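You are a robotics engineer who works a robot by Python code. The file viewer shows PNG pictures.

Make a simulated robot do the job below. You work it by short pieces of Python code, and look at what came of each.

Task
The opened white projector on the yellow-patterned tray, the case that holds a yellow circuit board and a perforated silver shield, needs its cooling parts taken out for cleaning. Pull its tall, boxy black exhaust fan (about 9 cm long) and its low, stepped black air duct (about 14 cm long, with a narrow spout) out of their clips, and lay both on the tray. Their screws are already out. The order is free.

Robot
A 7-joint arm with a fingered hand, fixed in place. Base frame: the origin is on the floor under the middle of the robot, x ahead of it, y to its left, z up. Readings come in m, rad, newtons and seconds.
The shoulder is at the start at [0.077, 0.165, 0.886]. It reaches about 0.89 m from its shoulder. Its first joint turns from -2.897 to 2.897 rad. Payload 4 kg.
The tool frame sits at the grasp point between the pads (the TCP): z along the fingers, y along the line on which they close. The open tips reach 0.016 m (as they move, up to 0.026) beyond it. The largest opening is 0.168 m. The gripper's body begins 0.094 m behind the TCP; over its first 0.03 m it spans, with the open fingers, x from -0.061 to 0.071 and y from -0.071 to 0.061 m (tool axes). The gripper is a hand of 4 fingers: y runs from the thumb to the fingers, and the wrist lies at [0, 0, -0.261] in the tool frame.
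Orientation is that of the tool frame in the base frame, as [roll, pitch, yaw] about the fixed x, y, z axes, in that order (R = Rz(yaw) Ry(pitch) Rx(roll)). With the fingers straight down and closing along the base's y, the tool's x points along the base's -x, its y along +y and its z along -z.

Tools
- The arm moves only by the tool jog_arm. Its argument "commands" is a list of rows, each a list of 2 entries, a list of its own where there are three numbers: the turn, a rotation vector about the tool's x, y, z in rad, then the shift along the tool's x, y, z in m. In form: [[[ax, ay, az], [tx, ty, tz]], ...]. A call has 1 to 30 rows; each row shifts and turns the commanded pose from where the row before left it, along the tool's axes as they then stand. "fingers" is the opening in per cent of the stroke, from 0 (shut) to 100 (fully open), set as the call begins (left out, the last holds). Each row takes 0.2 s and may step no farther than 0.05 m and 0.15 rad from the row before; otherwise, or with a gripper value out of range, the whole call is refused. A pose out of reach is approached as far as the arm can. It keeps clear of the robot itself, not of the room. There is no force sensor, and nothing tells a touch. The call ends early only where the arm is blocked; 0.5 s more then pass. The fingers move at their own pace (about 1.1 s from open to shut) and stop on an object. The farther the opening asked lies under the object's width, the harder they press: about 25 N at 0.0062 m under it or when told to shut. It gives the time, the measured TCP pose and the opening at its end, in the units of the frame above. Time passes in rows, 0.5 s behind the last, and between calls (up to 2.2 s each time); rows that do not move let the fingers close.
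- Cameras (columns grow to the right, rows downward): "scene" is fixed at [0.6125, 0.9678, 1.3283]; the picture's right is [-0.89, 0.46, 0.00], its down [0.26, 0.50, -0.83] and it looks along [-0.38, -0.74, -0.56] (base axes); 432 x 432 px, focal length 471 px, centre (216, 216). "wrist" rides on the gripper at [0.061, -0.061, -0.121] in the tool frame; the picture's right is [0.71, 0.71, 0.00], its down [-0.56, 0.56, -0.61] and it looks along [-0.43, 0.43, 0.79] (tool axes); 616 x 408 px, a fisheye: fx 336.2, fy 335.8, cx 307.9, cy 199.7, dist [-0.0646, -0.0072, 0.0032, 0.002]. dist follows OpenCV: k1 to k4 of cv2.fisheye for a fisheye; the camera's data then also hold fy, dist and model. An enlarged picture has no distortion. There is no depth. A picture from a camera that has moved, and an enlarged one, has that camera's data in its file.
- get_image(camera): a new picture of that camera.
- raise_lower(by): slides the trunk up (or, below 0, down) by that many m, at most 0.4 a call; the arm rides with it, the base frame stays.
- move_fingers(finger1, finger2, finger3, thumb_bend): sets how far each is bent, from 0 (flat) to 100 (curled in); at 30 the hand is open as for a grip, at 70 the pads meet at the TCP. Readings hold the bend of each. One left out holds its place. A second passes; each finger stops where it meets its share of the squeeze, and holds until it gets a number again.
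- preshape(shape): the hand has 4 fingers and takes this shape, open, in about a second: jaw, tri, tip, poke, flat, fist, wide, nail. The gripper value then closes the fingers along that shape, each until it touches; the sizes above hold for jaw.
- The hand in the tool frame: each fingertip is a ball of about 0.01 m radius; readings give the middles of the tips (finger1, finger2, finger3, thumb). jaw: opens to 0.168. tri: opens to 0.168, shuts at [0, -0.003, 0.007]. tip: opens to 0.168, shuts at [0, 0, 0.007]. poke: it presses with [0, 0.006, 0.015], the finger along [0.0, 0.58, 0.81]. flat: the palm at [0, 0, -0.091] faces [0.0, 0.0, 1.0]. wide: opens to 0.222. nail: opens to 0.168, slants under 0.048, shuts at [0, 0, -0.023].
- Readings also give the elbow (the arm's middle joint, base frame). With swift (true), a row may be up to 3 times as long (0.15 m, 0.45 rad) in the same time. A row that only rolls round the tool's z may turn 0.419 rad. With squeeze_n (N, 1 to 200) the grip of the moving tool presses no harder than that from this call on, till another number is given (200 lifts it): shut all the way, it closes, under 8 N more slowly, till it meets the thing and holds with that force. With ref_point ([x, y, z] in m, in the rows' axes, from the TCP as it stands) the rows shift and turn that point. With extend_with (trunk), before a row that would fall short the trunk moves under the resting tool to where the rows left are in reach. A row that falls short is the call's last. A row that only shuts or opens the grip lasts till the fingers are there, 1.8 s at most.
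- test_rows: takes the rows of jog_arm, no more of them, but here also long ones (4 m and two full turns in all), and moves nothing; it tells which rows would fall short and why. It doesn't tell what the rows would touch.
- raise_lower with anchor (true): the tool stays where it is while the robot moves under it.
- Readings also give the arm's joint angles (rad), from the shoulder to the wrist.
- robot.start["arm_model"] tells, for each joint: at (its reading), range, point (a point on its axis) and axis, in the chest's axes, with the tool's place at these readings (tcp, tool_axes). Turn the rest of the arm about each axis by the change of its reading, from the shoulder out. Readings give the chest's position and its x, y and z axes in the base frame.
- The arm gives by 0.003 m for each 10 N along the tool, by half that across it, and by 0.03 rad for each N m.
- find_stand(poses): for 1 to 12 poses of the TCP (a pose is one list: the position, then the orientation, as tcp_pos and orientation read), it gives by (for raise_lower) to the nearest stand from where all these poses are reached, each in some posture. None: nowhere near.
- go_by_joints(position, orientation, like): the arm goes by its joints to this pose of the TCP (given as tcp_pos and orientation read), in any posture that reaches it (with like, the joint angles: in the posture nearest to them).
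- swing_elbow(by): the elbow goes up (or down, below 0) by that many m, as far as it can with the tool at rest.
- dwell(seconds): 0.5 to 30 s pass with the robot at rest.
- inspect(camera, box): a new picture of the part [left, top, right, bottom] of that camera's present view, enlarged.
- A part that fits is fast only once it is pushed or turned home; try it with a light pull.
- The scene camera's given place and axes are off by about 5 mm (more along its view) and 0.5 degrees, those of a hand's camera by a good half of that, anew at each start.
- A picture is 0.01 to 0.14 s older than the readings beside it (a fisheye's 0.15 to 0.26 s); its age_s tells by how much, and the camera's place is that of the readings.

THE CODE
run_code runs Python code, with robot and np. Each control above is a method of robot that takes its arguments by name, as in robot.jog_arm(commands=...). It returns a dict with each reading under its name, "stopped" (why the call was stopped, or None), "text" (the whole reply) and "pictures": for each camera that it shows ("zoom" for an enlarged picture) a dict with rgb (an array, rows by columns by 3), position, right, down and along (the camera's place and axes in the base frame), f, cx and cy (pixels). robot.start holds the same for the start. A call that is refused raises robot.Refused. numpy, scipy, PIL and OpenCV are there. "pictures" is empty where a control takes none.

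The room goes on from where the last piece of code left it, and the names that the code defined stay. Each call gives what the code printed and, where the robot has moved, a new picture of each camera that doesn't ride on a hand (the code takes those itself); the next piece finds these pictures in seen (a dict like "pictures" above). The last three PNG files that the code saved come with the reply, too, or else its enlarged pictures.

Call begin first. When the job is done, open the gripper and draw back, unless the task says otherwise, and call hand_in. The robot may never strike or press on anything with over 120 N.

Request:
begin()

```text
The code runs in /workdir/runs/start0.
clock: 0.0
tcp_pos: [0.0372, 0.4618, 1.0275]
orientation: [-3.141, 0.001, 3.141]
width: 0.1681
shape: jaw
bend: [30.0, 30.0, 30.0, 30.0]
fingertips: [[0.0933, -0.0007, 0.0076], [-0.0007, 0.0934, 0.0069], [-0.0927, -0.0004, 0.0069], [-0.0011, -0.0929, 0.0072]]
joint angles: [-1.47, -0.232, -0.07, 1.564, -0.002, 1.648, 0.131]
elbow: [0.0749, 0.1828, 1.2304]
trunk travel left (down, up): [-0.45, 0.14]
chest position: [0.001, 0.001, 0.9656]
chest axes: [[1.0, 0.0004, 0.0], [-0.0004, 1.0, -0.0002], [0.0, 0.0002, 1.0]]
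at 0 s; pictures: scene
```

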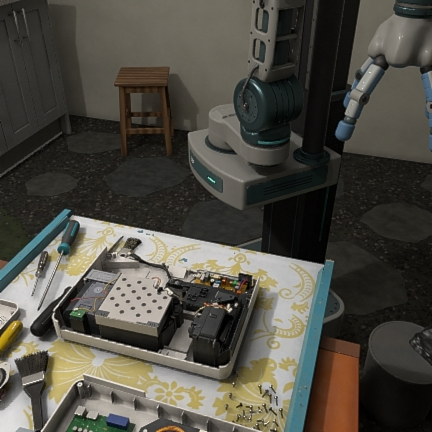

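```python
print(robot.start.keys())
print(robot.start['arm_model'])
r=robot.inspect(camera='scene',box=[40,220,280,420])
print(r['text'])
z=r['pictures']['zoom']
from PIL import Image
Image.fromarray(z['rgb']).save('a.png')
print({k:v for k,v in z.items() if k!='rgb'}, z['rgb'].shape)
r=robot.get_image(camera='wrist')
w=r['pictures']['wrist']
Image.fromarray(w['rgb']).save('b.png')
print({k:v for k,v in w.items() if k!='rgb'})
print({k:v for k,v in robot.start['pictures']['scene'].items() if k!='rgb'})
```

```text
dict_keys(['stopped', 'text', 'clock', 'tcp_pos', 'orientation', 'width', 'shape', 'bend', 'fingertips', 'joint angles', 'elbow', 'trunk travel left (down, up)', 'chest position', 'chest axes', 'pictures', 'arm_model'])
{'at': [-1.46922, -0.23143, -0.07034, 1.56434, -0.00157, 1.64777, 0.13107], 'range': [[-2.86234, 2.86234], [-2.35619, 2.35619], [-1.46608, 2.05949], [0.03491, 2.56563], [-1.46608, 1.46608], [-2.00713, 2.00713], [-3.00197, 3.00197]], 'point': [[0.06, -0.0002, -0.1597], [0.0769, 0.165, -0.0797], [0.0769, 0.1649, 0.0001], [0.0746, 0.1822, 0.2643], [0.0477, 0.3885, 0.3164], [0.0379, 0.4625, 0.3222], [0.0379, 0.4626, 0.2522]], 'axis': [[0.0, 0.0002, -1.0], [0.0, 0.0002, -1.0], [-0.9916, -0.1295, 0.0], [-0.9916, -0.1295, 0.0], [-0.01, 0.0764, -0.997], [-0.9914, -0.1311, -0.0001], [0.0001, 0.0001, -1.0]], 'slides': [False, False, False, False, False, False, False], 'tcp': [0.0379, 0.4626, 0.0614], 'tool_axes': [[-1.0, -0.0004, -0.0001], [-0.0004, 1.0, 0.0001], [0.0001, 0.0001, -1.0]]}
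1.80 times; it has an f, cx and cy of its own
{'position': array([0.6125, 0.9678, 1.3283]), 'right': array([-0.8875,  0.4609,  0.    ]), 'down': array([ 0.258 ,  0.4967, -0.8287]), 'along': array([-0.382 , -0.7354, -0.5597]), 'f': 847.6, 'cx': 316.8, 'cy': 43.2, 'age_s': 0.019} (432, 432, 3)
{'position': array([-0.0242,  0.4019,  1.1479]), 'right': array([-0.7079,  0.7063, -0.0008]), 'down': array([0.5565, 0.5585, 0.6152]), 'along': array([ 0.435 ,  0.435 , -0.7884]), 'f': 336.2, 'cx': 307.9, 'cy': 199.7, 'fy': 335.8, 'dist': array([-0.0646, -0.0072,  0.0032,  0.002 ]), 'model': 'fisheye', 'age_s': 0.175}
{'position': array([0.6125, 0.9678, 1.3283]), 'right': array([-0.8875,  0.4609,  0.    ]), 'down': array([ 0.258 ,  0.4967, -0.8287]), 'along': array([-0.382 , -0.7354, -0.5597]), 'f': 470.9, 'cx': 216.0, 'cy': 216.0, 'age_s': 0.019}
at 0 s; pictures: a.png, b.png
```

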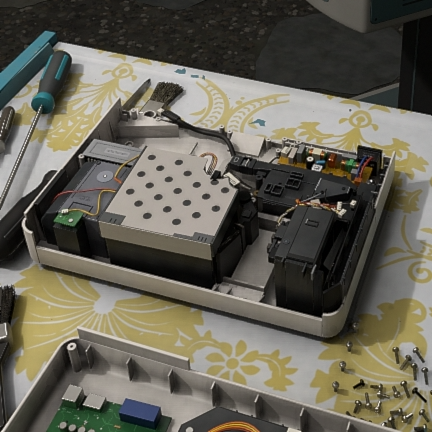

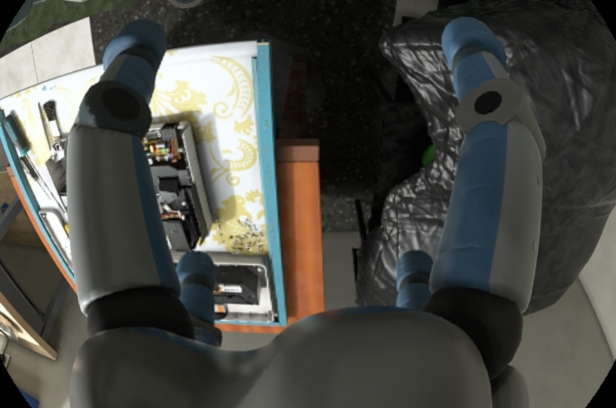

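```python
import cv2
from scipy.spatial.transform import Rotation as Rot
from PIL import Image, ImageDraw
def ray(p,u,v):
    if p.get('model')=='fisheye':
        K=np.array([[p['f'],0,p['cx']],[0,p['fy'],p['cy']],[0,0,1.]])
        xy=cv2.fisheye.undistortPoints(np.array([[[u,v]]],float),K,np.array(p['dist'],float))[0,0]
    else:
        xy=np.array([(u-p['cx'])/p['f'],(v-p['cy'])/p.get('fy',p['f'])])
    d=xy[0]*np.array(p['right'])+xy[1]*np.array(p['down'])+np.array(p['along'])
    return np.array(p['position']),d/np.linalg.norm(d)
def proj(p,X):
    d=np.array(X)-p['position']
    c=np.array([d@p['right'],d@p['down'],d@p['along']])
    if p.get('model')=='fisheye':
        r=np.hypot(c[0],c[1]);th=np.arctan2(r,c[2]);k=p['dist']
        td=th*(1+k[0]*th**2+k[1]*th**4+k[2]*th**6+k[3]*th**8)
        return np.array([p['cx']+p['f']*td*c[0]/r,p['cy']+p['fy']*td*c[1]/r])
    return np.array([p['cx']+p['f']*c[0]/c[2],p['cy']+p.get('fy',p['f'])*c[1]/c[2]])
def onz(p,u,v,z):
    o,d=ray(p,u,v);return o+d*(z-o[2])/d[2]
def tri(*obs):
    A=np.zeros((3,3));b=np.zeros(3);R=[]
    for p,u,v in obs:
        o,d=ray(p,u,v);M=np.eye(3)-np.outer(d,d);A+=M;b+=M@o;R.append((o,M))
    X=np.linalg.solve(A,b)
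    return X.round(4),[round(float(np.linalg.norm(M@(X-o))),4) for o,M in R]
def save(p,n,s=1):
    im=Image.fromarray(p['rgb'])
    if s!=1: im=im.resize((int(im.width*s),int(im.height*s)),Image.LANCZOS)
    im.save(n)
def zoom(cam,box):
    return robot.inspect(camera=cam,box=[int(b) for b in box])['pictures']['zoom']
S0=robot.start['pictures']['scene'];W0=w
print(tri((S0,333,261),(W0,269,42)))
for uv in [(333,261),(70,210),(230,377),(53,315),(260,280),(207,320),(200,295)]:
    print(uv,onz(S0,*uv,0.75))
z1=zoom('scene',[160,260,270,370]);save(z1,'a.png',2)
z2=zoom('wrist',[120,100,280,280]);save(z2,'b.png',2)
```

```text
(array([0.0657, 0.4236, 0.723 ]), [0.0012, 0.0012])
(333, 261) [0.08944947 0.44876347 0.75      ]
(70, 210) [0.49652983 0.03619869 0.75      ]
(230, 377) [0.39286677 0.58922558 0.75      ]
(53, 315) [0.59630361 0.34490778 0.75      ]
(260, 280) [0.24275679 0.43035747 0.75      ]
(207, 320) [0.37263931 0.47375526 0.75      ]
(200, 295) [0.35711896 0.41515215 0.75      ]
at 0 s; pictures: a.png, b.png
```

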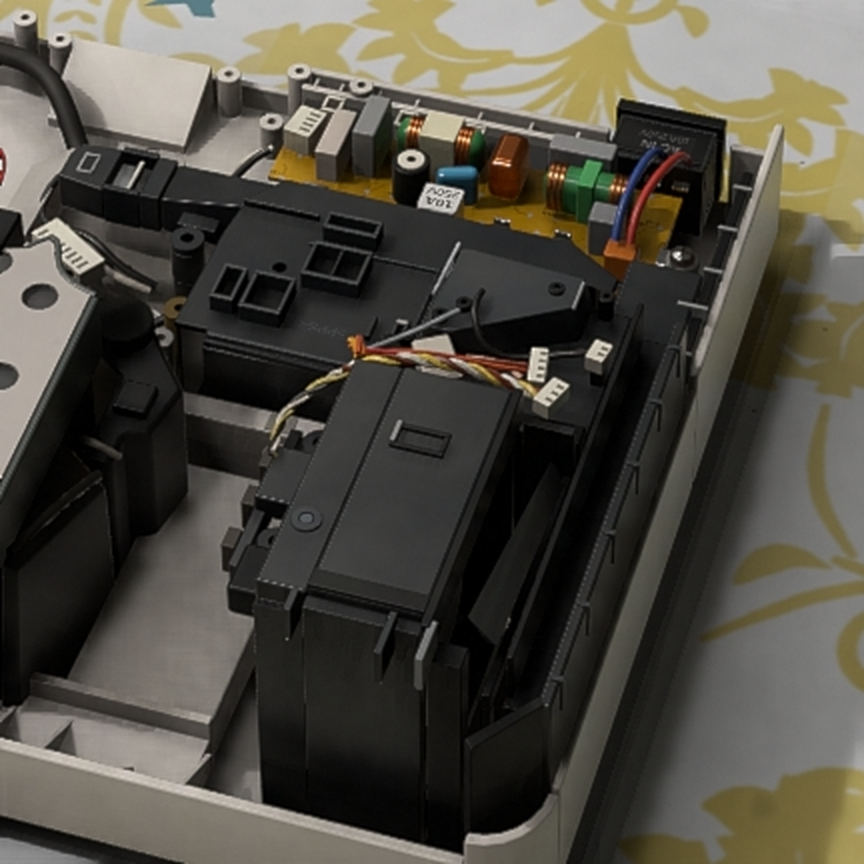

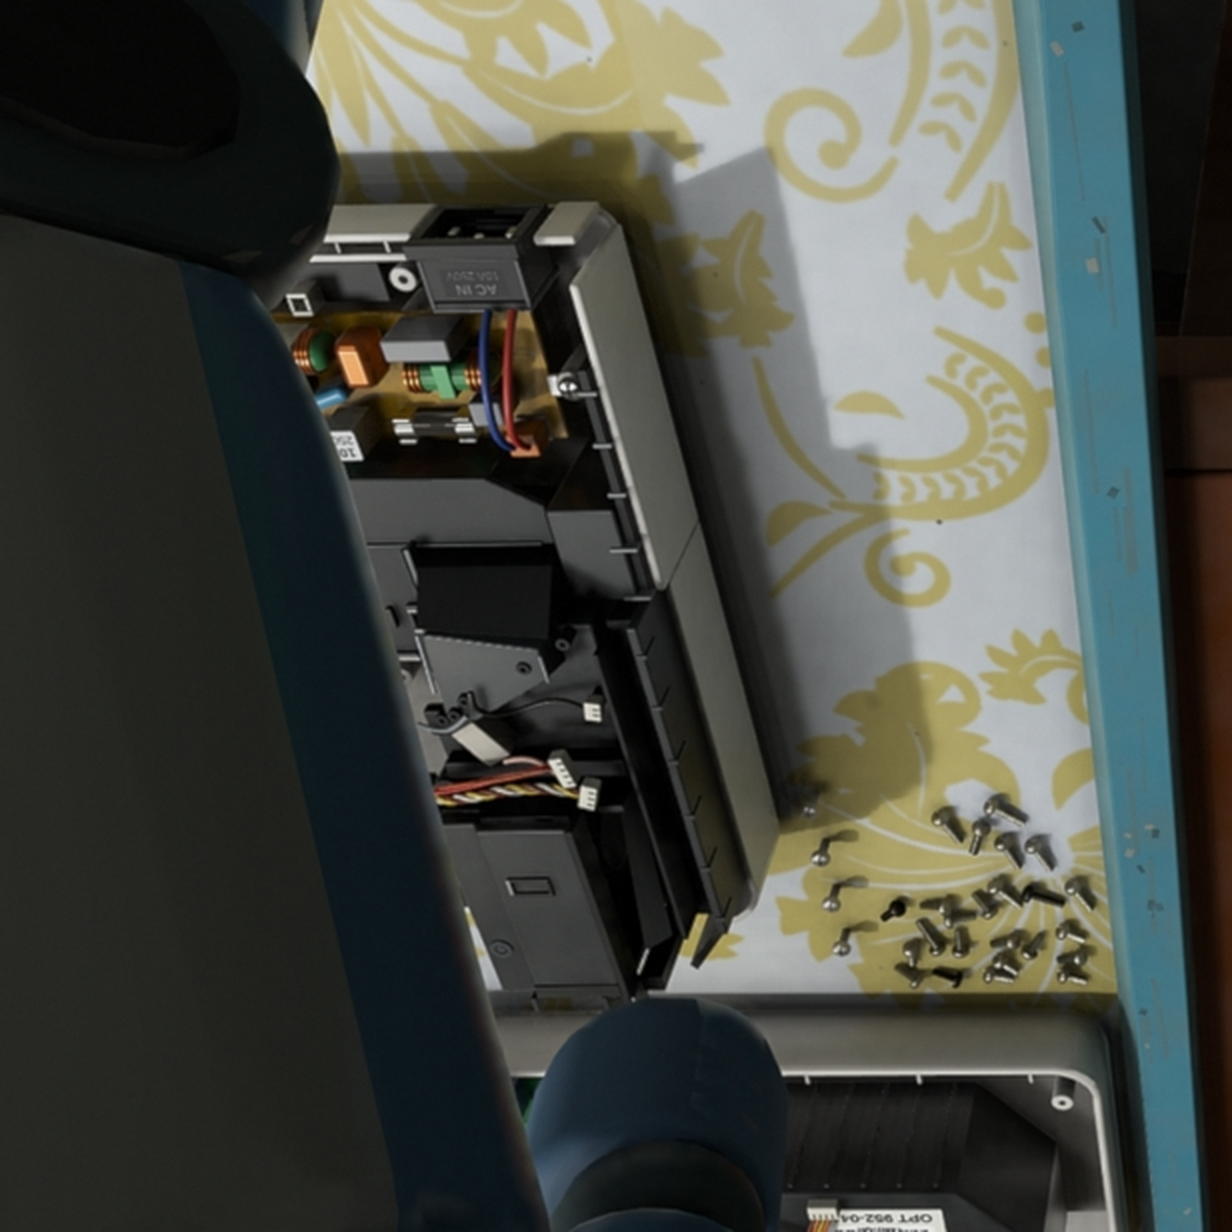

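```python
for n,a,b in [('fanrect',(422,440),(530,886)),('fanscrew',(307,518),(501,948)),('pcb screw',(678,258),(568,386)),('wedge',(557,289),(523,667)),('conn',(599,352),(592,711)),('10A',(440,198),(345,445))]:
    print(n,tri((z1,a[0]/2,a[1]/2),(z2,b[0]/2,b[1]/2)))
print(robot.start['text'])
```

```text
fanrect (array([0.3736, 0.4997, 0.7838]), [0.0003, 0.0003])
fanscrew (array([0.4022, 0.5065, 0.7819]), [0.0001, 0.0001])
pcb screw (array([0.2725, 0.4319, 0.7328]), [0.0006, 0.0006])
wedge (array([0.3222, 0.4629, 0.7711]), [0.0004, 0.0004])
conn (array([0.3231, 0.4826, 0.7702]), [0.0005, 0.0005])
10A (array([0.3176, 0.4008, 0.7444]), [0.0004, 0.0004])
clock: 0.0
tcp_pos: [0.0372, 0.4618, 1.0275]
orientation: [-3.141, 0.001, 3.141]
width: 0.1681
shape: jaw
bend: [30.0, 30.0, 30.0, 30.0]
fingertips: [[0.0933, -0.0007, 0.0076], [-0.0007, 0.0934, 0.0069], [-0.0927, -0.0004, 0.0069], [-0.0011, -0.0929, 0.0072]]
joint angles: [-1.47, -0.232, -0.07, 1.564, -0.002, 1.648, 0.131]
elbow: [0.0749, 0.1828, 1.2304]
trunk travel left (down, up): [-0.45, 0.14]
chest position: [0.001, 0.001, 0.9656]
chest axes: [[1.0, 0.0004, 0.0], [-0.0004, 1.0, -0.0002], [0.0, 0.0002, 1.0]]
at 0 s; pictures: none, as the robot has not moved
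```

```python
state={'r':robot.start}
def pose(r=None):
    r=r or state['r']
    return np.array(r['tcp_pos']),Rot.from_euler('xyz',r['orientation'])
def rows_to(P,Rt,p0=None,R0=None,step=0.04,astep=0.12):
    if p0 is None: p0,R0=pose()
    P=np.array(P,float)
    rv=(R0.inv()*Rt).as_rotvec()
    n=int(max(1,np.ceil(np.linalg.norm(P-p0)/step),np.ceil(np.linalg.norm(rv)/astep)))
    rows=[];Rc=R0
    for i in range(n):
        d=Rc.inv().apply((P-p0)/n)
        rows.append([list(map(float,rv/n)),list(map(float,d))])
        Rc=Rc*Rot.from_rotvec(rv/n)
    return rows
def show(r):
    print('t',r['clock'],'pos',r['tcp_pos'],'ori',r['orientation'],'w',r['width'],'bend',r['bend'],'stopped',r['stopped'])
def move(P,Rt=None,step=0.04,astep=0.12,quiet=False,**kw):
    if Rt is None: Rt=pose()[1]
    rows=rows_to(P,Rt,step=step,astep=astep)
    for i in range(0,len(rows),30):
        r=robot.jog_arm(commands=rows[i:i+30],**kw);state['r']=r
        if r['stopped']: break
    if not quiet: show(r)
    return r
def Rdown(yaw_deg):
    # yaw: rotation about base z from start orientation (tool y along base +y)
    return Rot.from_euler('z',yaw_deg,degrees=True)*Rot.from_matrix(np.diag([-1,1,-1.]))
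CAMP=np.array([0.061,-0.061,-0.121])
def wrist(n=None,s=1):
    p=robot.get_image(camera='wrist')['pictures']['wrist']
    if n: save(p,n,s)
    return p
# tilt about the camera right axis so camera looks down
def Rcam(yaw,tilt):
    return Rdown(yaw)*Rot.from_rotvec(np.radians(tilt)*np.array([1,1,0])/np.sqrt(2))
for t in (25,-25):
    print(t,Rcam(0,t).apply([-0.43,0.43,0.79]))
Rt=Rcam(0,25)
P=np.array([0.37,0.42,1.08])-Rt.apply(CAMP)
print(P)
print(robot.test_rows(commands=rows_to(P,Rt))['text'])
```

```text
25 [ 0.15363172  0.15363172 -0.97298232]
-25 [ 0.62579298  0.62579298 -0.45898399]
[0.38912559 0.43912559 0.93387874]
every row is in reach
fingertips at the last pose, as now bent (base frame): [[0.299, 0.443, 0.955], [0.383, 0.527, 0.899], [0.476, 0.434, 0.899], [0.392, 0.35, 0.955]]
at 0 s; pictures: scene
```

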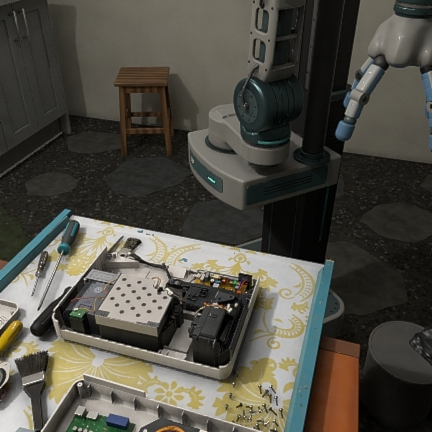

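```python
r=move(P+[0,0,0.01],Rt)
print(r['joint angles'],r['elbow'])
W1=wrist('a.png',2)
```

```text
t 2.8 pos [0.3787, 0.4414, 0.9441] ori [-2.837, -0.296, 3.094] w 0.1681 bend [30.0, 30.0, 30.0, 30.0] stopped None
[-0.881, -0.073, 0.717, 0.831, 0.169, 2.014, -0.785] [0.2821, 0.2896, 1.1407]
at 3 s; pictures: scene, a.png
```

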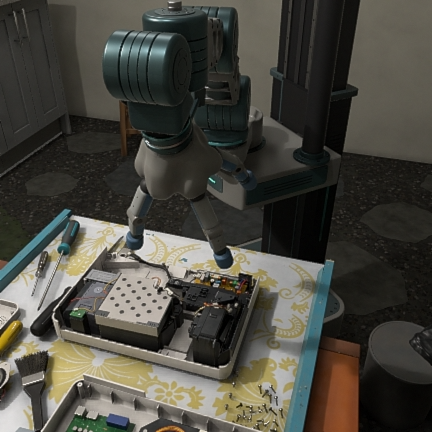

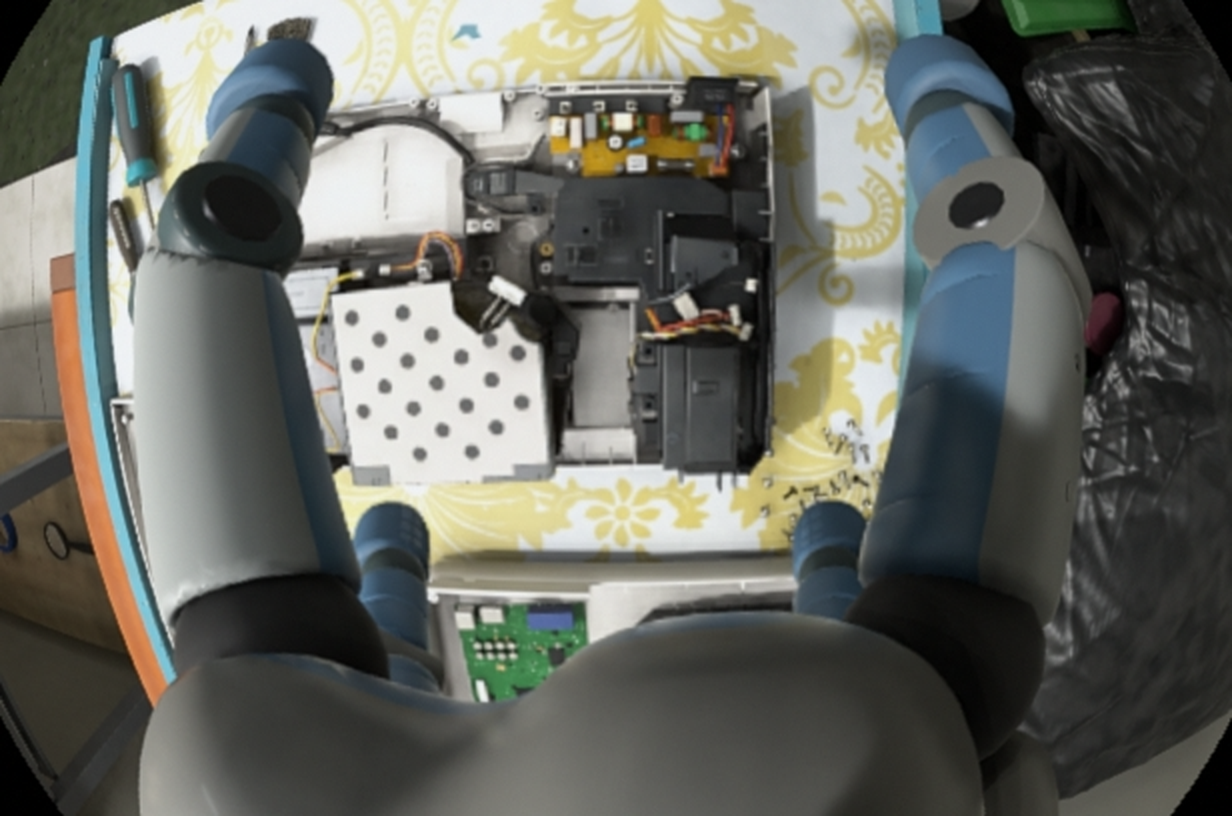

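```python
r=robot.dwell(seconds=0.5);state['r']=r;show(r);print(Rt.as_euler('xyz'))
W1=wrist()
A1=zoom('wrist',[225,30,405,250]);save(A1,'a.png',2)
print({k:v for k,v in A1.items() if k!='rgb'},A1['rgb'].shape)
A2=zoom('wrist',[290,135,400,245]);save(A2,'b.png',2)
A3=zoom('wrist',[225,50,385,170]);save(A3,'c.png',2)
```

```text
t 3.3 pos [0.3786, 0.4417, 0.9439] ori [-2.834, -0.296, 3.096] w 0.1681 bend [30.0, 30.0, 30.0, 30.0] stopped None
[-2.82308922 -0.30347293  3.09248365]
{'position': array([0.3589, 0.4202, 1.0898]), 'right': array([-0.7072,  0.707 ,  0.0042]), 'down': array([0.6876, 0.6863, 0.2371]), 'along': array([ 0.1647,  0.1706, -0.9715]), 'f': 826.6, 'cx': 286.0, 'cy': 486.6, 'age_s': 0.192} (616, 616, 3)
at 3 s; pictures: scene, a.png, b.png, c.png
```

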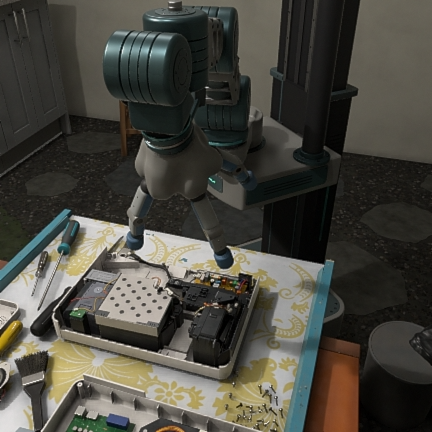

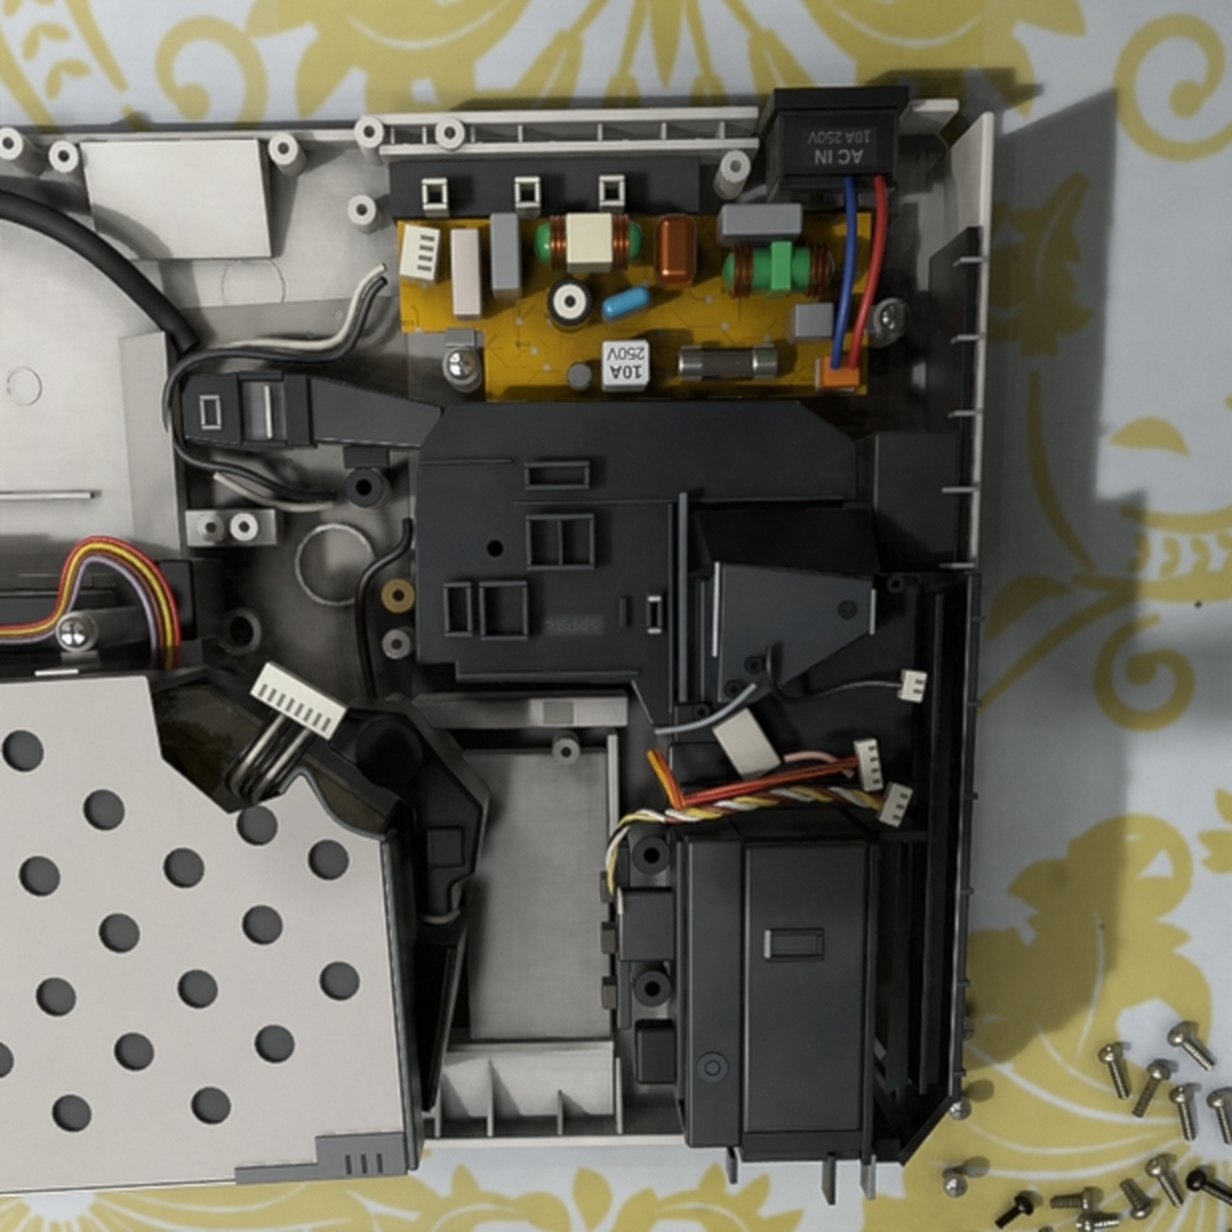

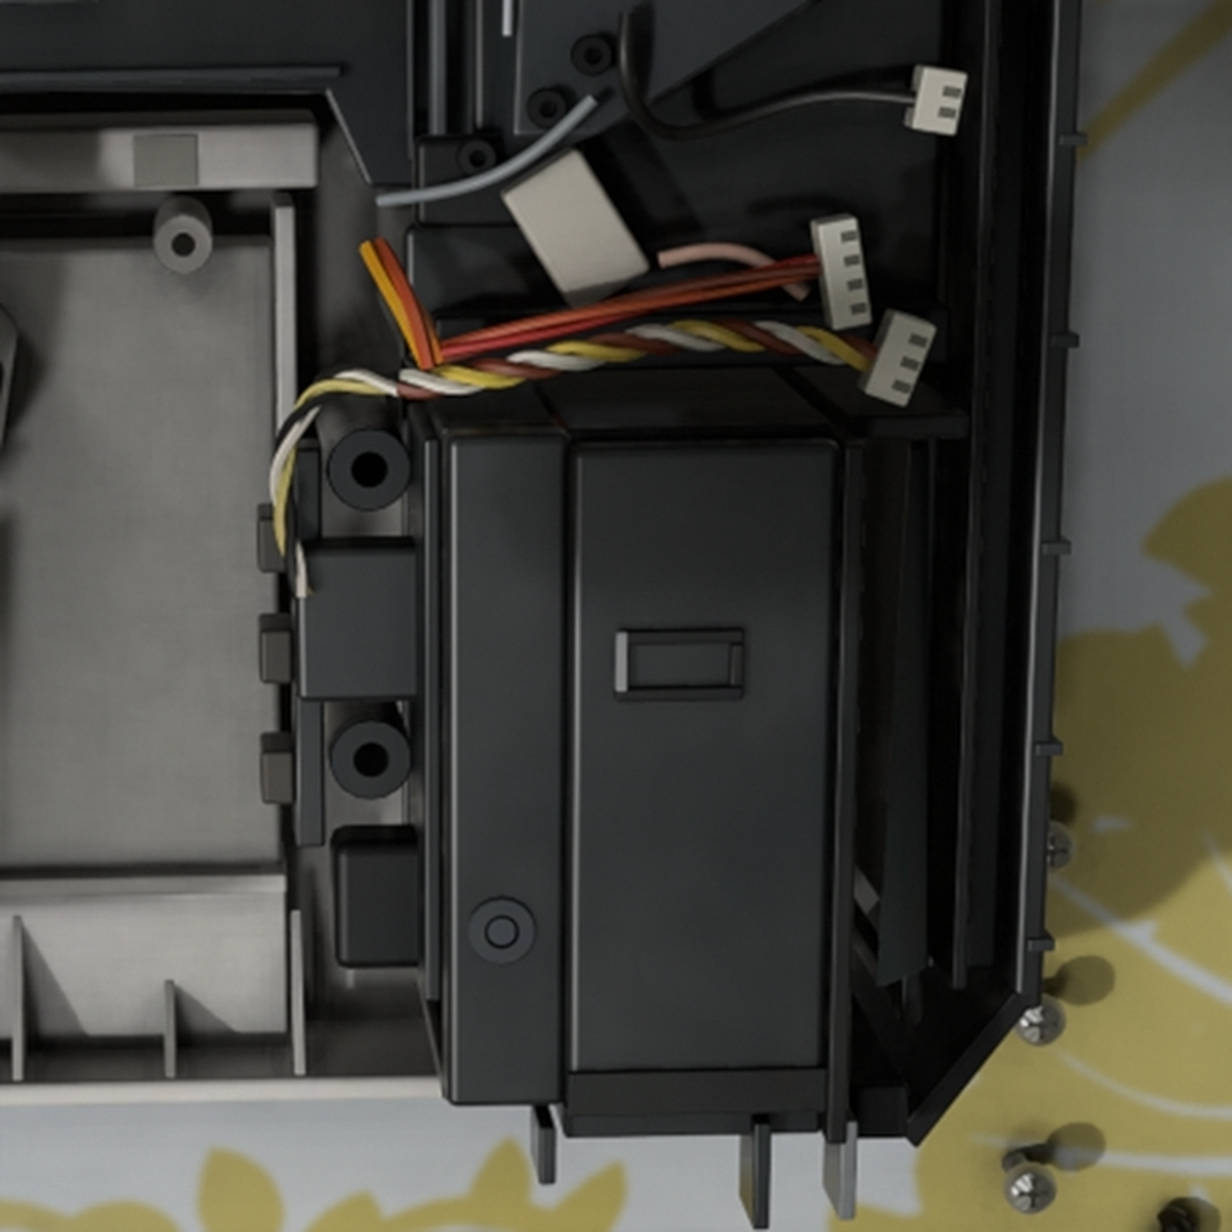

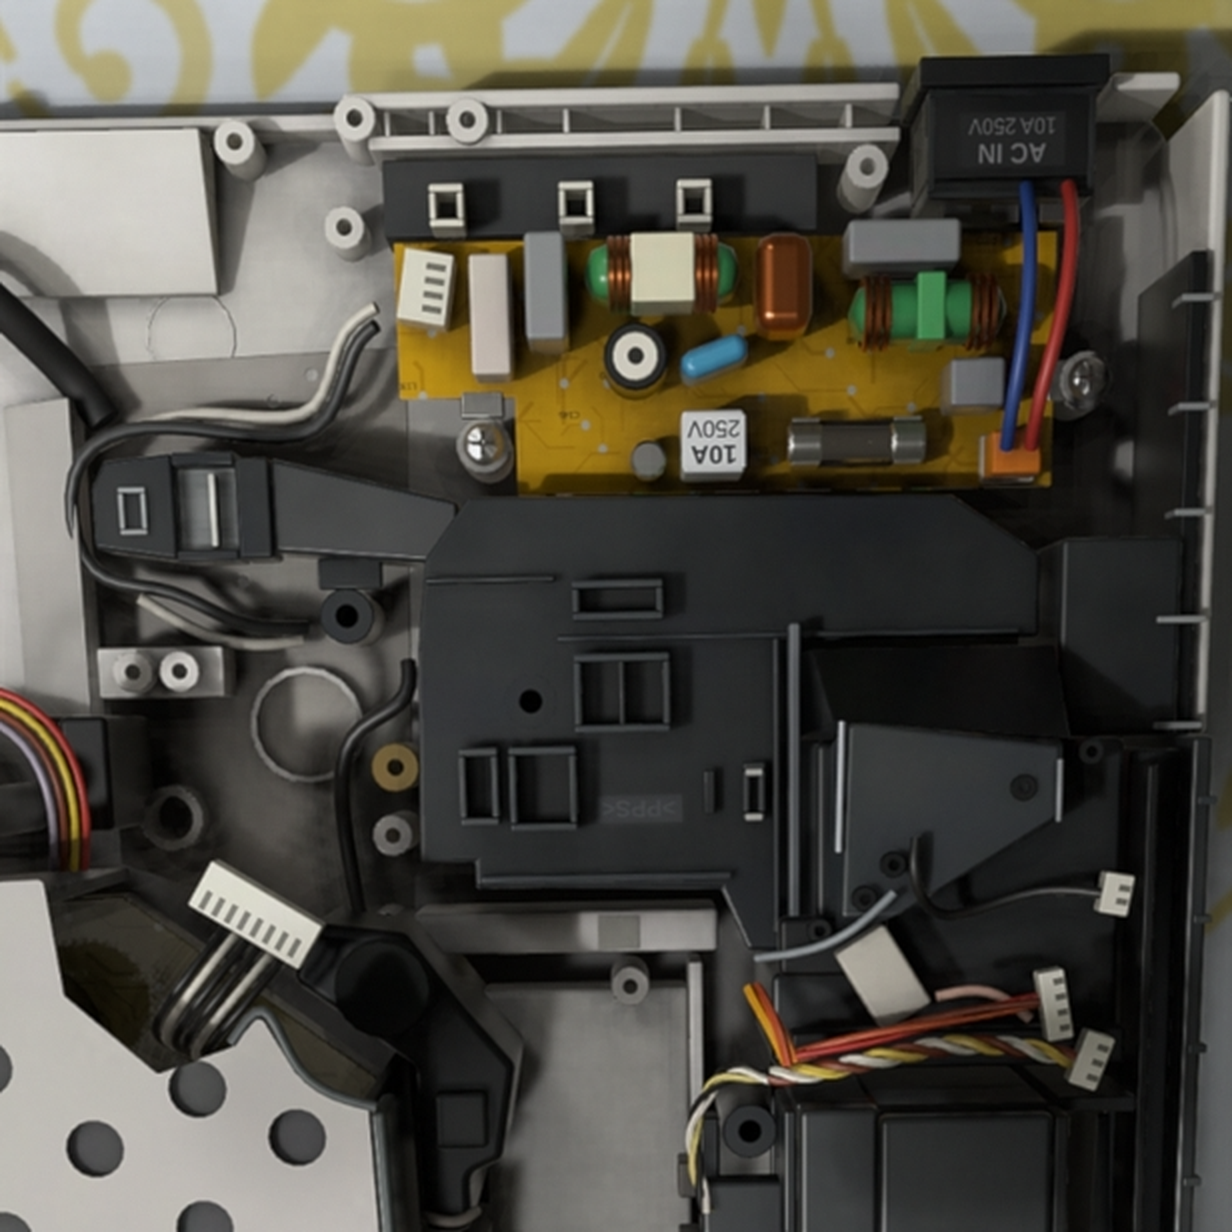

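```python
def T(*obs): return tri(*[(p,a/2,b/2) for p,a,b in obs])
print('fanrect',T((z1,422,440),(z2,530,886),(A1,793,943)))
print('fanscrew',T((z1,307,518),(z2,501,948),(A1,712,1067)))
print('wedge',T((z1,557,289),(z2,523,667),(A1,847,609)))
print('duct hole',T((z1,281,267),(A1,495,548)))
print('duct rect',T((z1,353,226),(A1,558,473)))
print('spout rect',T((z1,88,162),(A1,210,411)))
print('boss',T((z1,187,238),(A1,366,488)))
print('post',T((z1,229,75),(A1,284,149)),T((z1,299,71),(A1,369,131)),T((z1,271,121),(A1,362,210)))
print('cap',T((z1,411,160),(A1,570,301)))
a=onz(A1,750/2,848/2,0.784);b=onz(A1,745/2,1130/2,0.784);print(a,b,np.degrees(np.arctan2(*(b-a)[[1,0]])))
a=onz(A1,385/2,115/2,0.74);b=onz(A1,757/2,110/2,0.74);print(a,b,np.degrees(np.arctan2(*(b-a)[[1,0]])))
a=onz(A1,460/2,403/2,0.745);b=onz(A1,797/2,403/2,0.745);print(a,b,np.degrees(np.arctan2(*(b-a)[[1,0]])))
```

```text
fanrect (array([0.3751, 0.4998, 0.7835]), [0.0016, 0.0006, 0.0019])
fanscrew (array([0.4034, 0.5068, 0.7819]), [0.0012, 0.0009, 0.0017])
wedge (array([0.324 , 0.463 , 0.7705]), [0.002, 0.0007, 0.0023])
duct hole (array([0.3641, 0.4082, 0.7496]), [0.0018, 0.0018])
duct rect (array([0.3453, 0.407 , 0.7529]), [0.0017, 0.0017])
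spout rect (array([0.3859, 0.3493, 0.7434]), [0.0014, 0.0014])
boss (array([0.3748, 0.381 , 0.7406]), [0.0014, 0.0014])
post (array([0.3392, 0.3247, 0.7329]), [0.002, 0.002]) (array([0.3251, 0.3352, 0.7365]), [0.0021, 0.0021]) (array([0.3363, 0.3427, 0.7307]), [0.002, 0.002])
cap (array([0.3202, 0.3858, 0.7454]), [0.0021, 0.0021])
[0.3701804  0.48041604 0.784     ] [0.40916247 0.52003356 0.784     ] 45.46320563651167
[0.32304373 0.33534524 0.74      ] [0.27152858 0.38549326 0.74      ] 135.7704486109573
[0.35086649 0.38288885 0.745     ] [0.30364202 0.43006309 0.745     ] 135.0304885437459
at 3 s; pictures: none, as the robot has not moved
```

```python
O=np.array([0.37,0.45,0]);ang=np.radians(45.4)
V=np.array([np.cos(ang),np.sin(ang),0]);U=np.array([-np.sin(ang),np.cos(ang),0])
def L(X): X=np.array(X);return np.array([(X-O)@U,(X-O)@V,X[2]]).round(4)
def B(u,v,z): return O+u*U+v*V+np.array([0,0,z])
def TL(*obs):
    X,e=T(*obs);return L(X),e
def zoomat(X,half,cam='wrist',p=None):
    p=p or (wrist() if cam=='wrist' else S0)
    c=proj(p,X);H,Wd=p['rgb'].shape[:2]
    l=int(np.clip(c[0]-half,0,Wd-2*half));t=int(np.clip(c[1]-half,0,H-2*half))
    return zoom(cam,[l,t,l+2*half,t+2*half])
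def lookpose(X,yaw,tilt,dist):
    R=Rcam(yaw,tilt)
    al=R.apply([-0.435,0.435,0.788])
    C=np.array(X)-al*dist
    return C-R.apply(CAMP),R
fanC=B(0.028,0.045,0.77);ductC=B(-0.02,-0.045,0.745)
print(L([0.3751,0.4998,0.78]),L([0.3641,0.4082,0.75]))
Pp,Rp=lookpose(B(0.01,0.0,0.75),90,0,0.29)
print(Pp);print(robot.test_rows(commands=rows_to(Pp,Rp))['text'])
```

```text
[0.0313 0.039  0.78  ] [-0.0251 -0.0339  0.75  ]
[0.42802974 0.39187153 0.85752   ]
every row is in reach
fingertips at the last pose, as now bent (base frame): [[0.429, 0.297, 0.852], [0.336, 0.39, 0.852], [0.429, 0.483, 0.852], [0.522, 0.39, 0.852]]
at 3 s; pictures: scene
```

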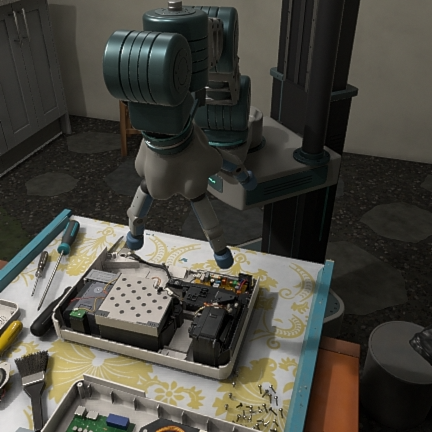

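```python
move([Pp[0],Pp[1],0.93],Rp,quiet=True)
r=move(Pp,Rp);print(r['joint angles'])
W2=wrist('a.png',2)
B1=zoomat(fanC,75,p=W2);save(B1,'b.png',2)
B2=zoomat(ductC,90,p=W2);save(B2,'c.png',2)
```

```text
t 7.3 pos [0.4288, 0.3898, 0.8598] ori [-3.137, -0.004, -1.575] w 0.1681 bend [30.0, 30.0, 30.0, 30.0] stopped None
[0.253, -1.227, 0.984, 0.586, -1.236, 1.576, -0.927]
at 7 s; pictures: scene, a.png, b.png, c.png
```

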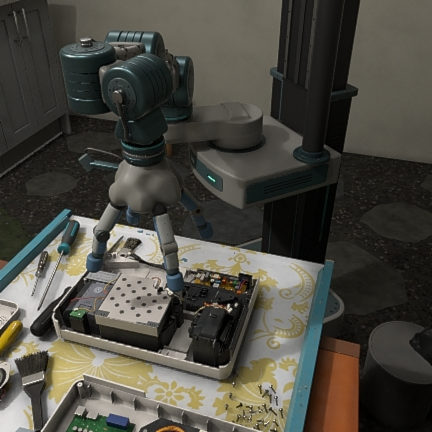

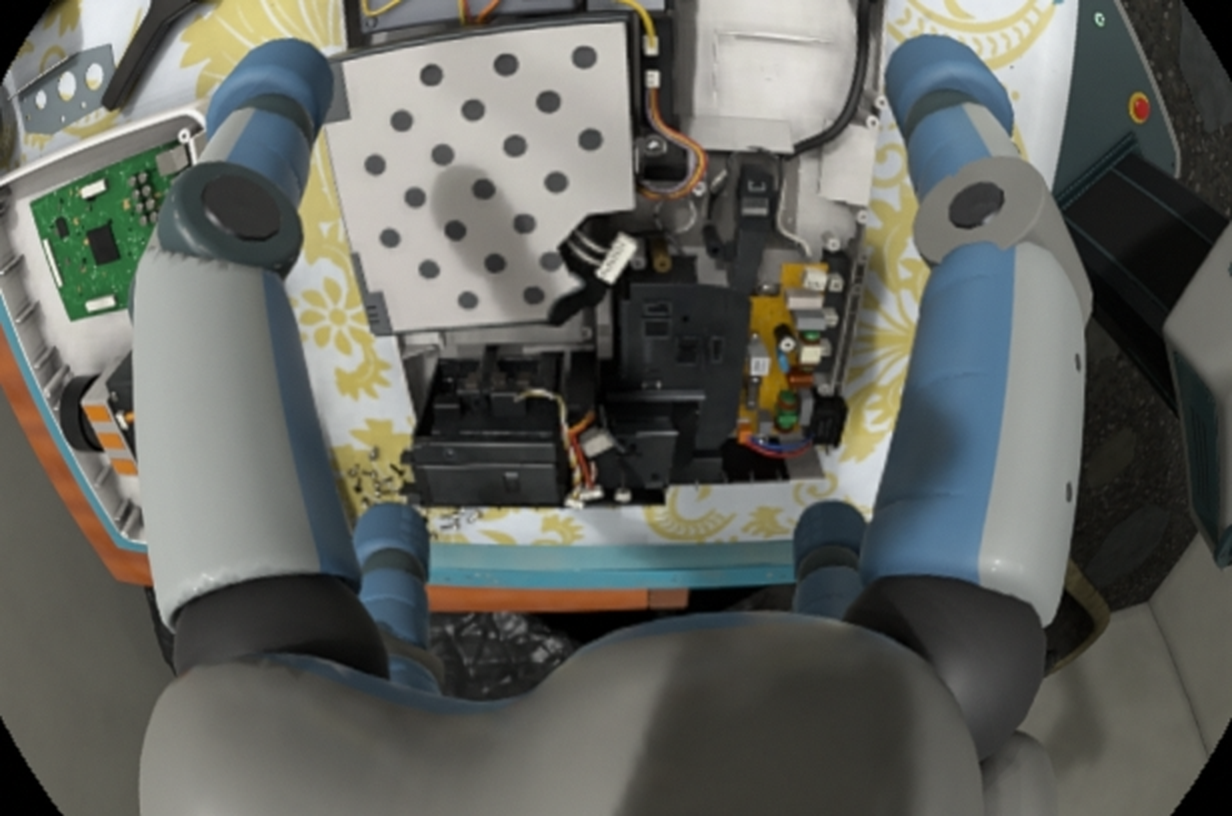

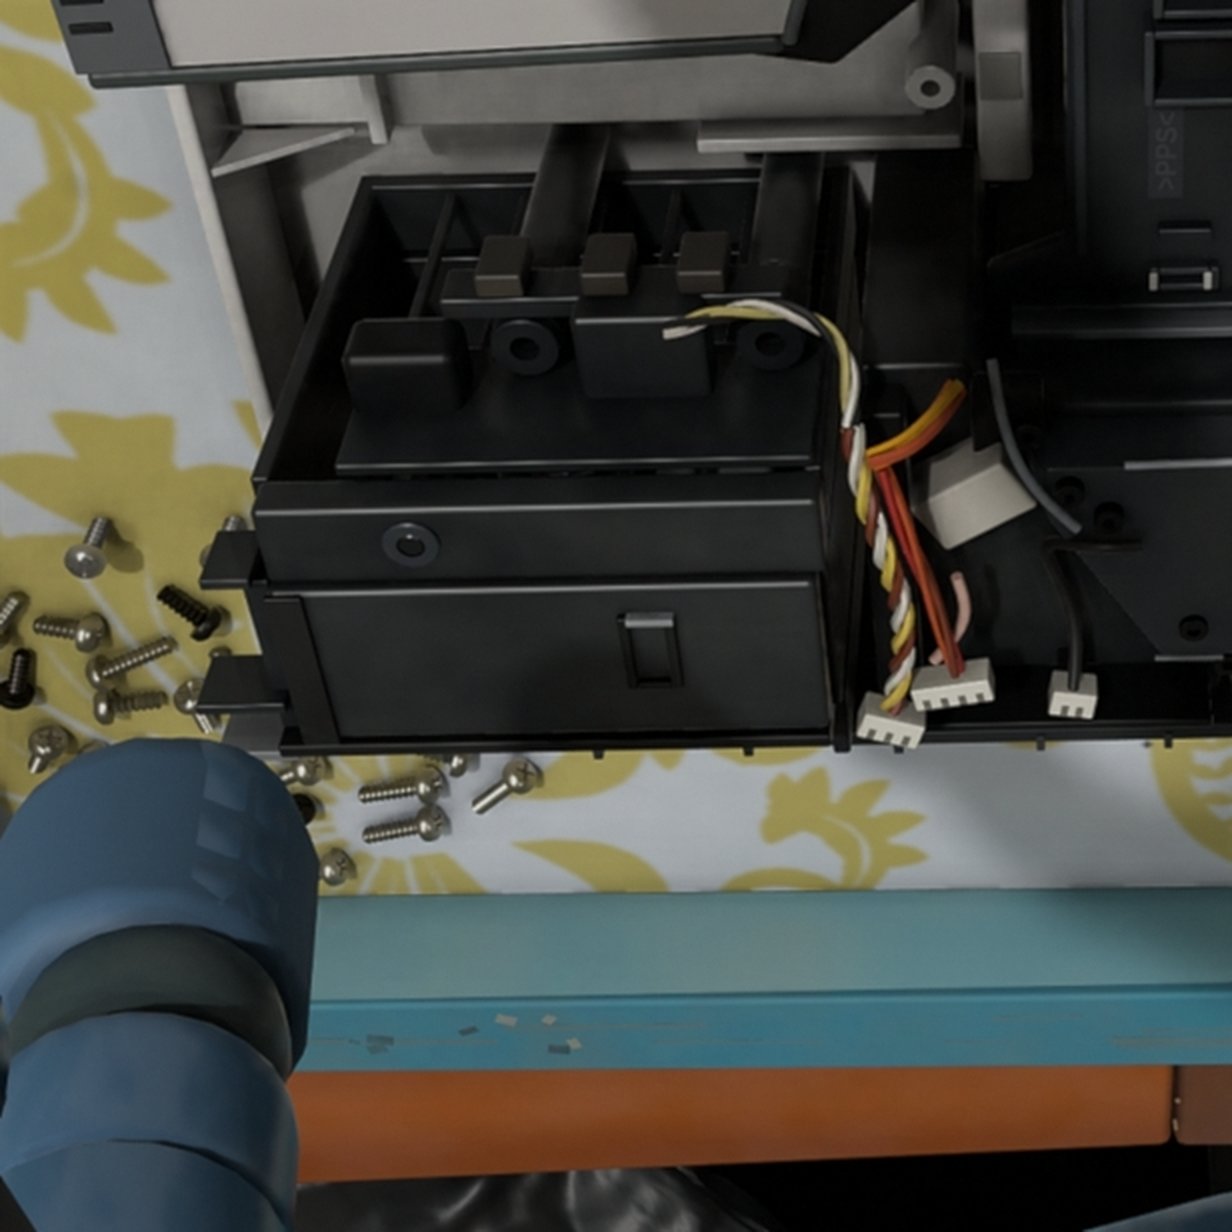

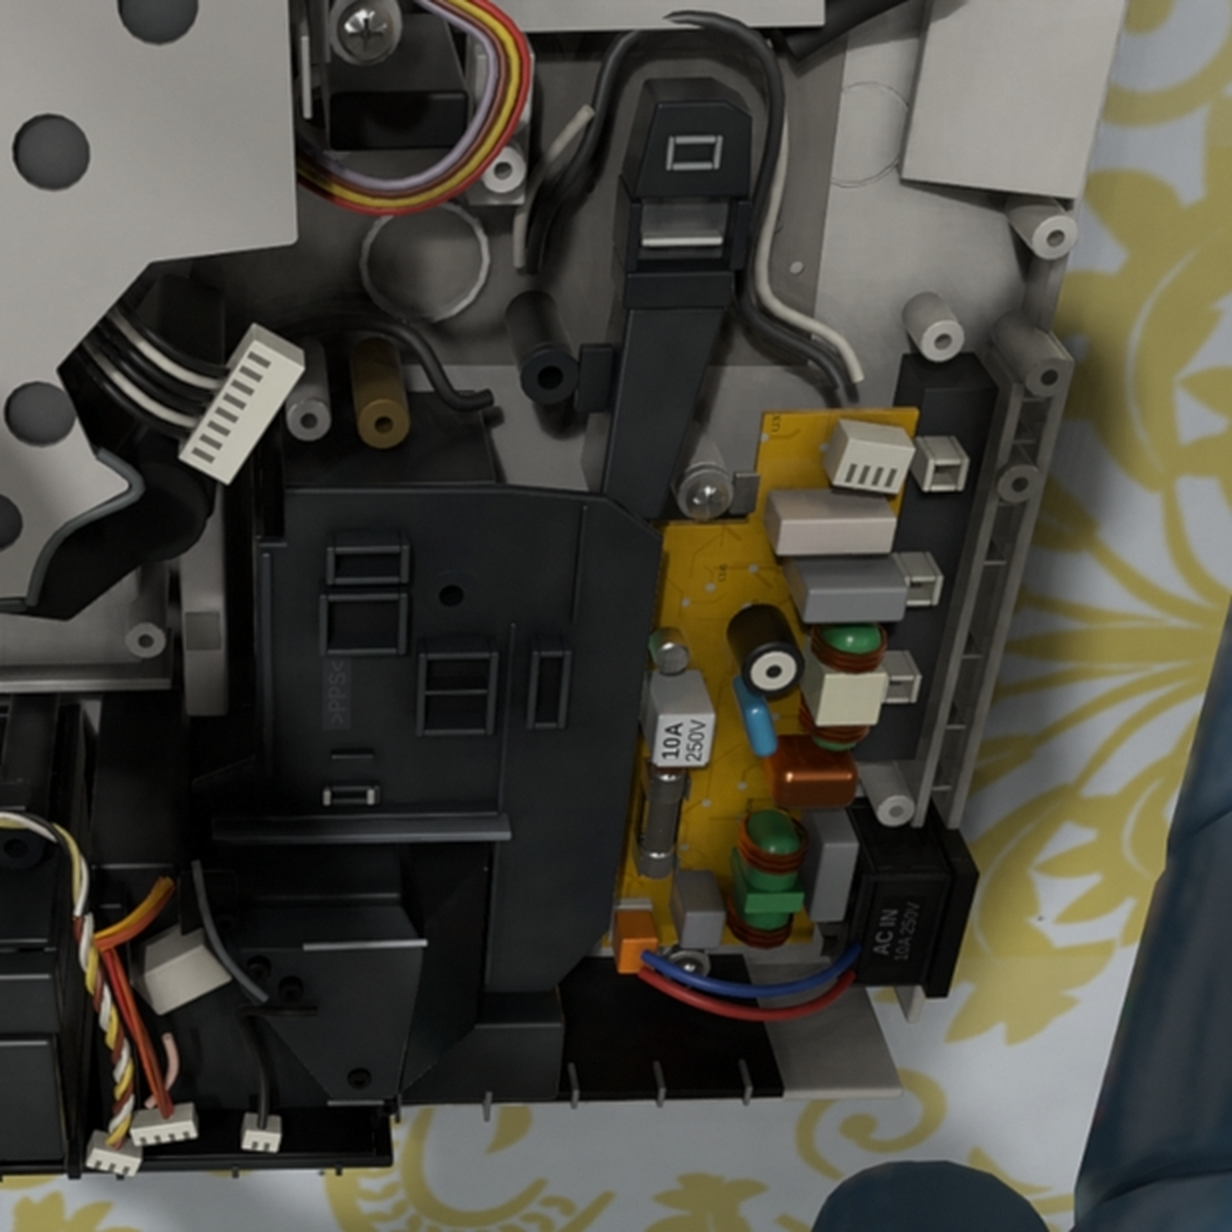

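```python
Pp,Rp=lookpose(B(-0.005,-0.01,0.75),0,0,0.29)
p0,R0=pose()
move([p0[0],p0[1],0.89],quiet=True)
print(robot.test_rows(commands=rows_to([Pp[0],Pp[1],0.89],Rp))['text'])
move([Pp[0],Pp[1],0.89],Rp,quiet=True)
r=move(Pp,Rp);print(Pp,r['joint angles'],r['elbow'])
W3=wrist('a.png',2)
C1=zoomat(fanC,75,p=W3);save(C1,'b.png',2)
C2=zoomat(ductC,100,p=W3);save(C2,'c.png',2)
```

```text
every row is in reach
fingertips at the last pose, as now bent (base frame): [[0.207, 0.375, 0.883], [0.3, 0.468, 0.883], [0.393, 0.374, 0.882], [0.299, 0.282, 0.882]]
t 11.7 pos [0.3, 0.375, 0.8575] ori [-3.137, -0.003, -3.138] w 0.1681 bend [30.0, 30.0, 30.0, 30.0] stopped None
[0.3013886  0.37421897 0.85752   ] [0.81, -2.042, 0.983, 0.597, -0.646, 1.566, 0.302] [0.2558, 0.1037, 1.0863]
at 12 s; pictures: scene, a.png, b.png, c.png
```

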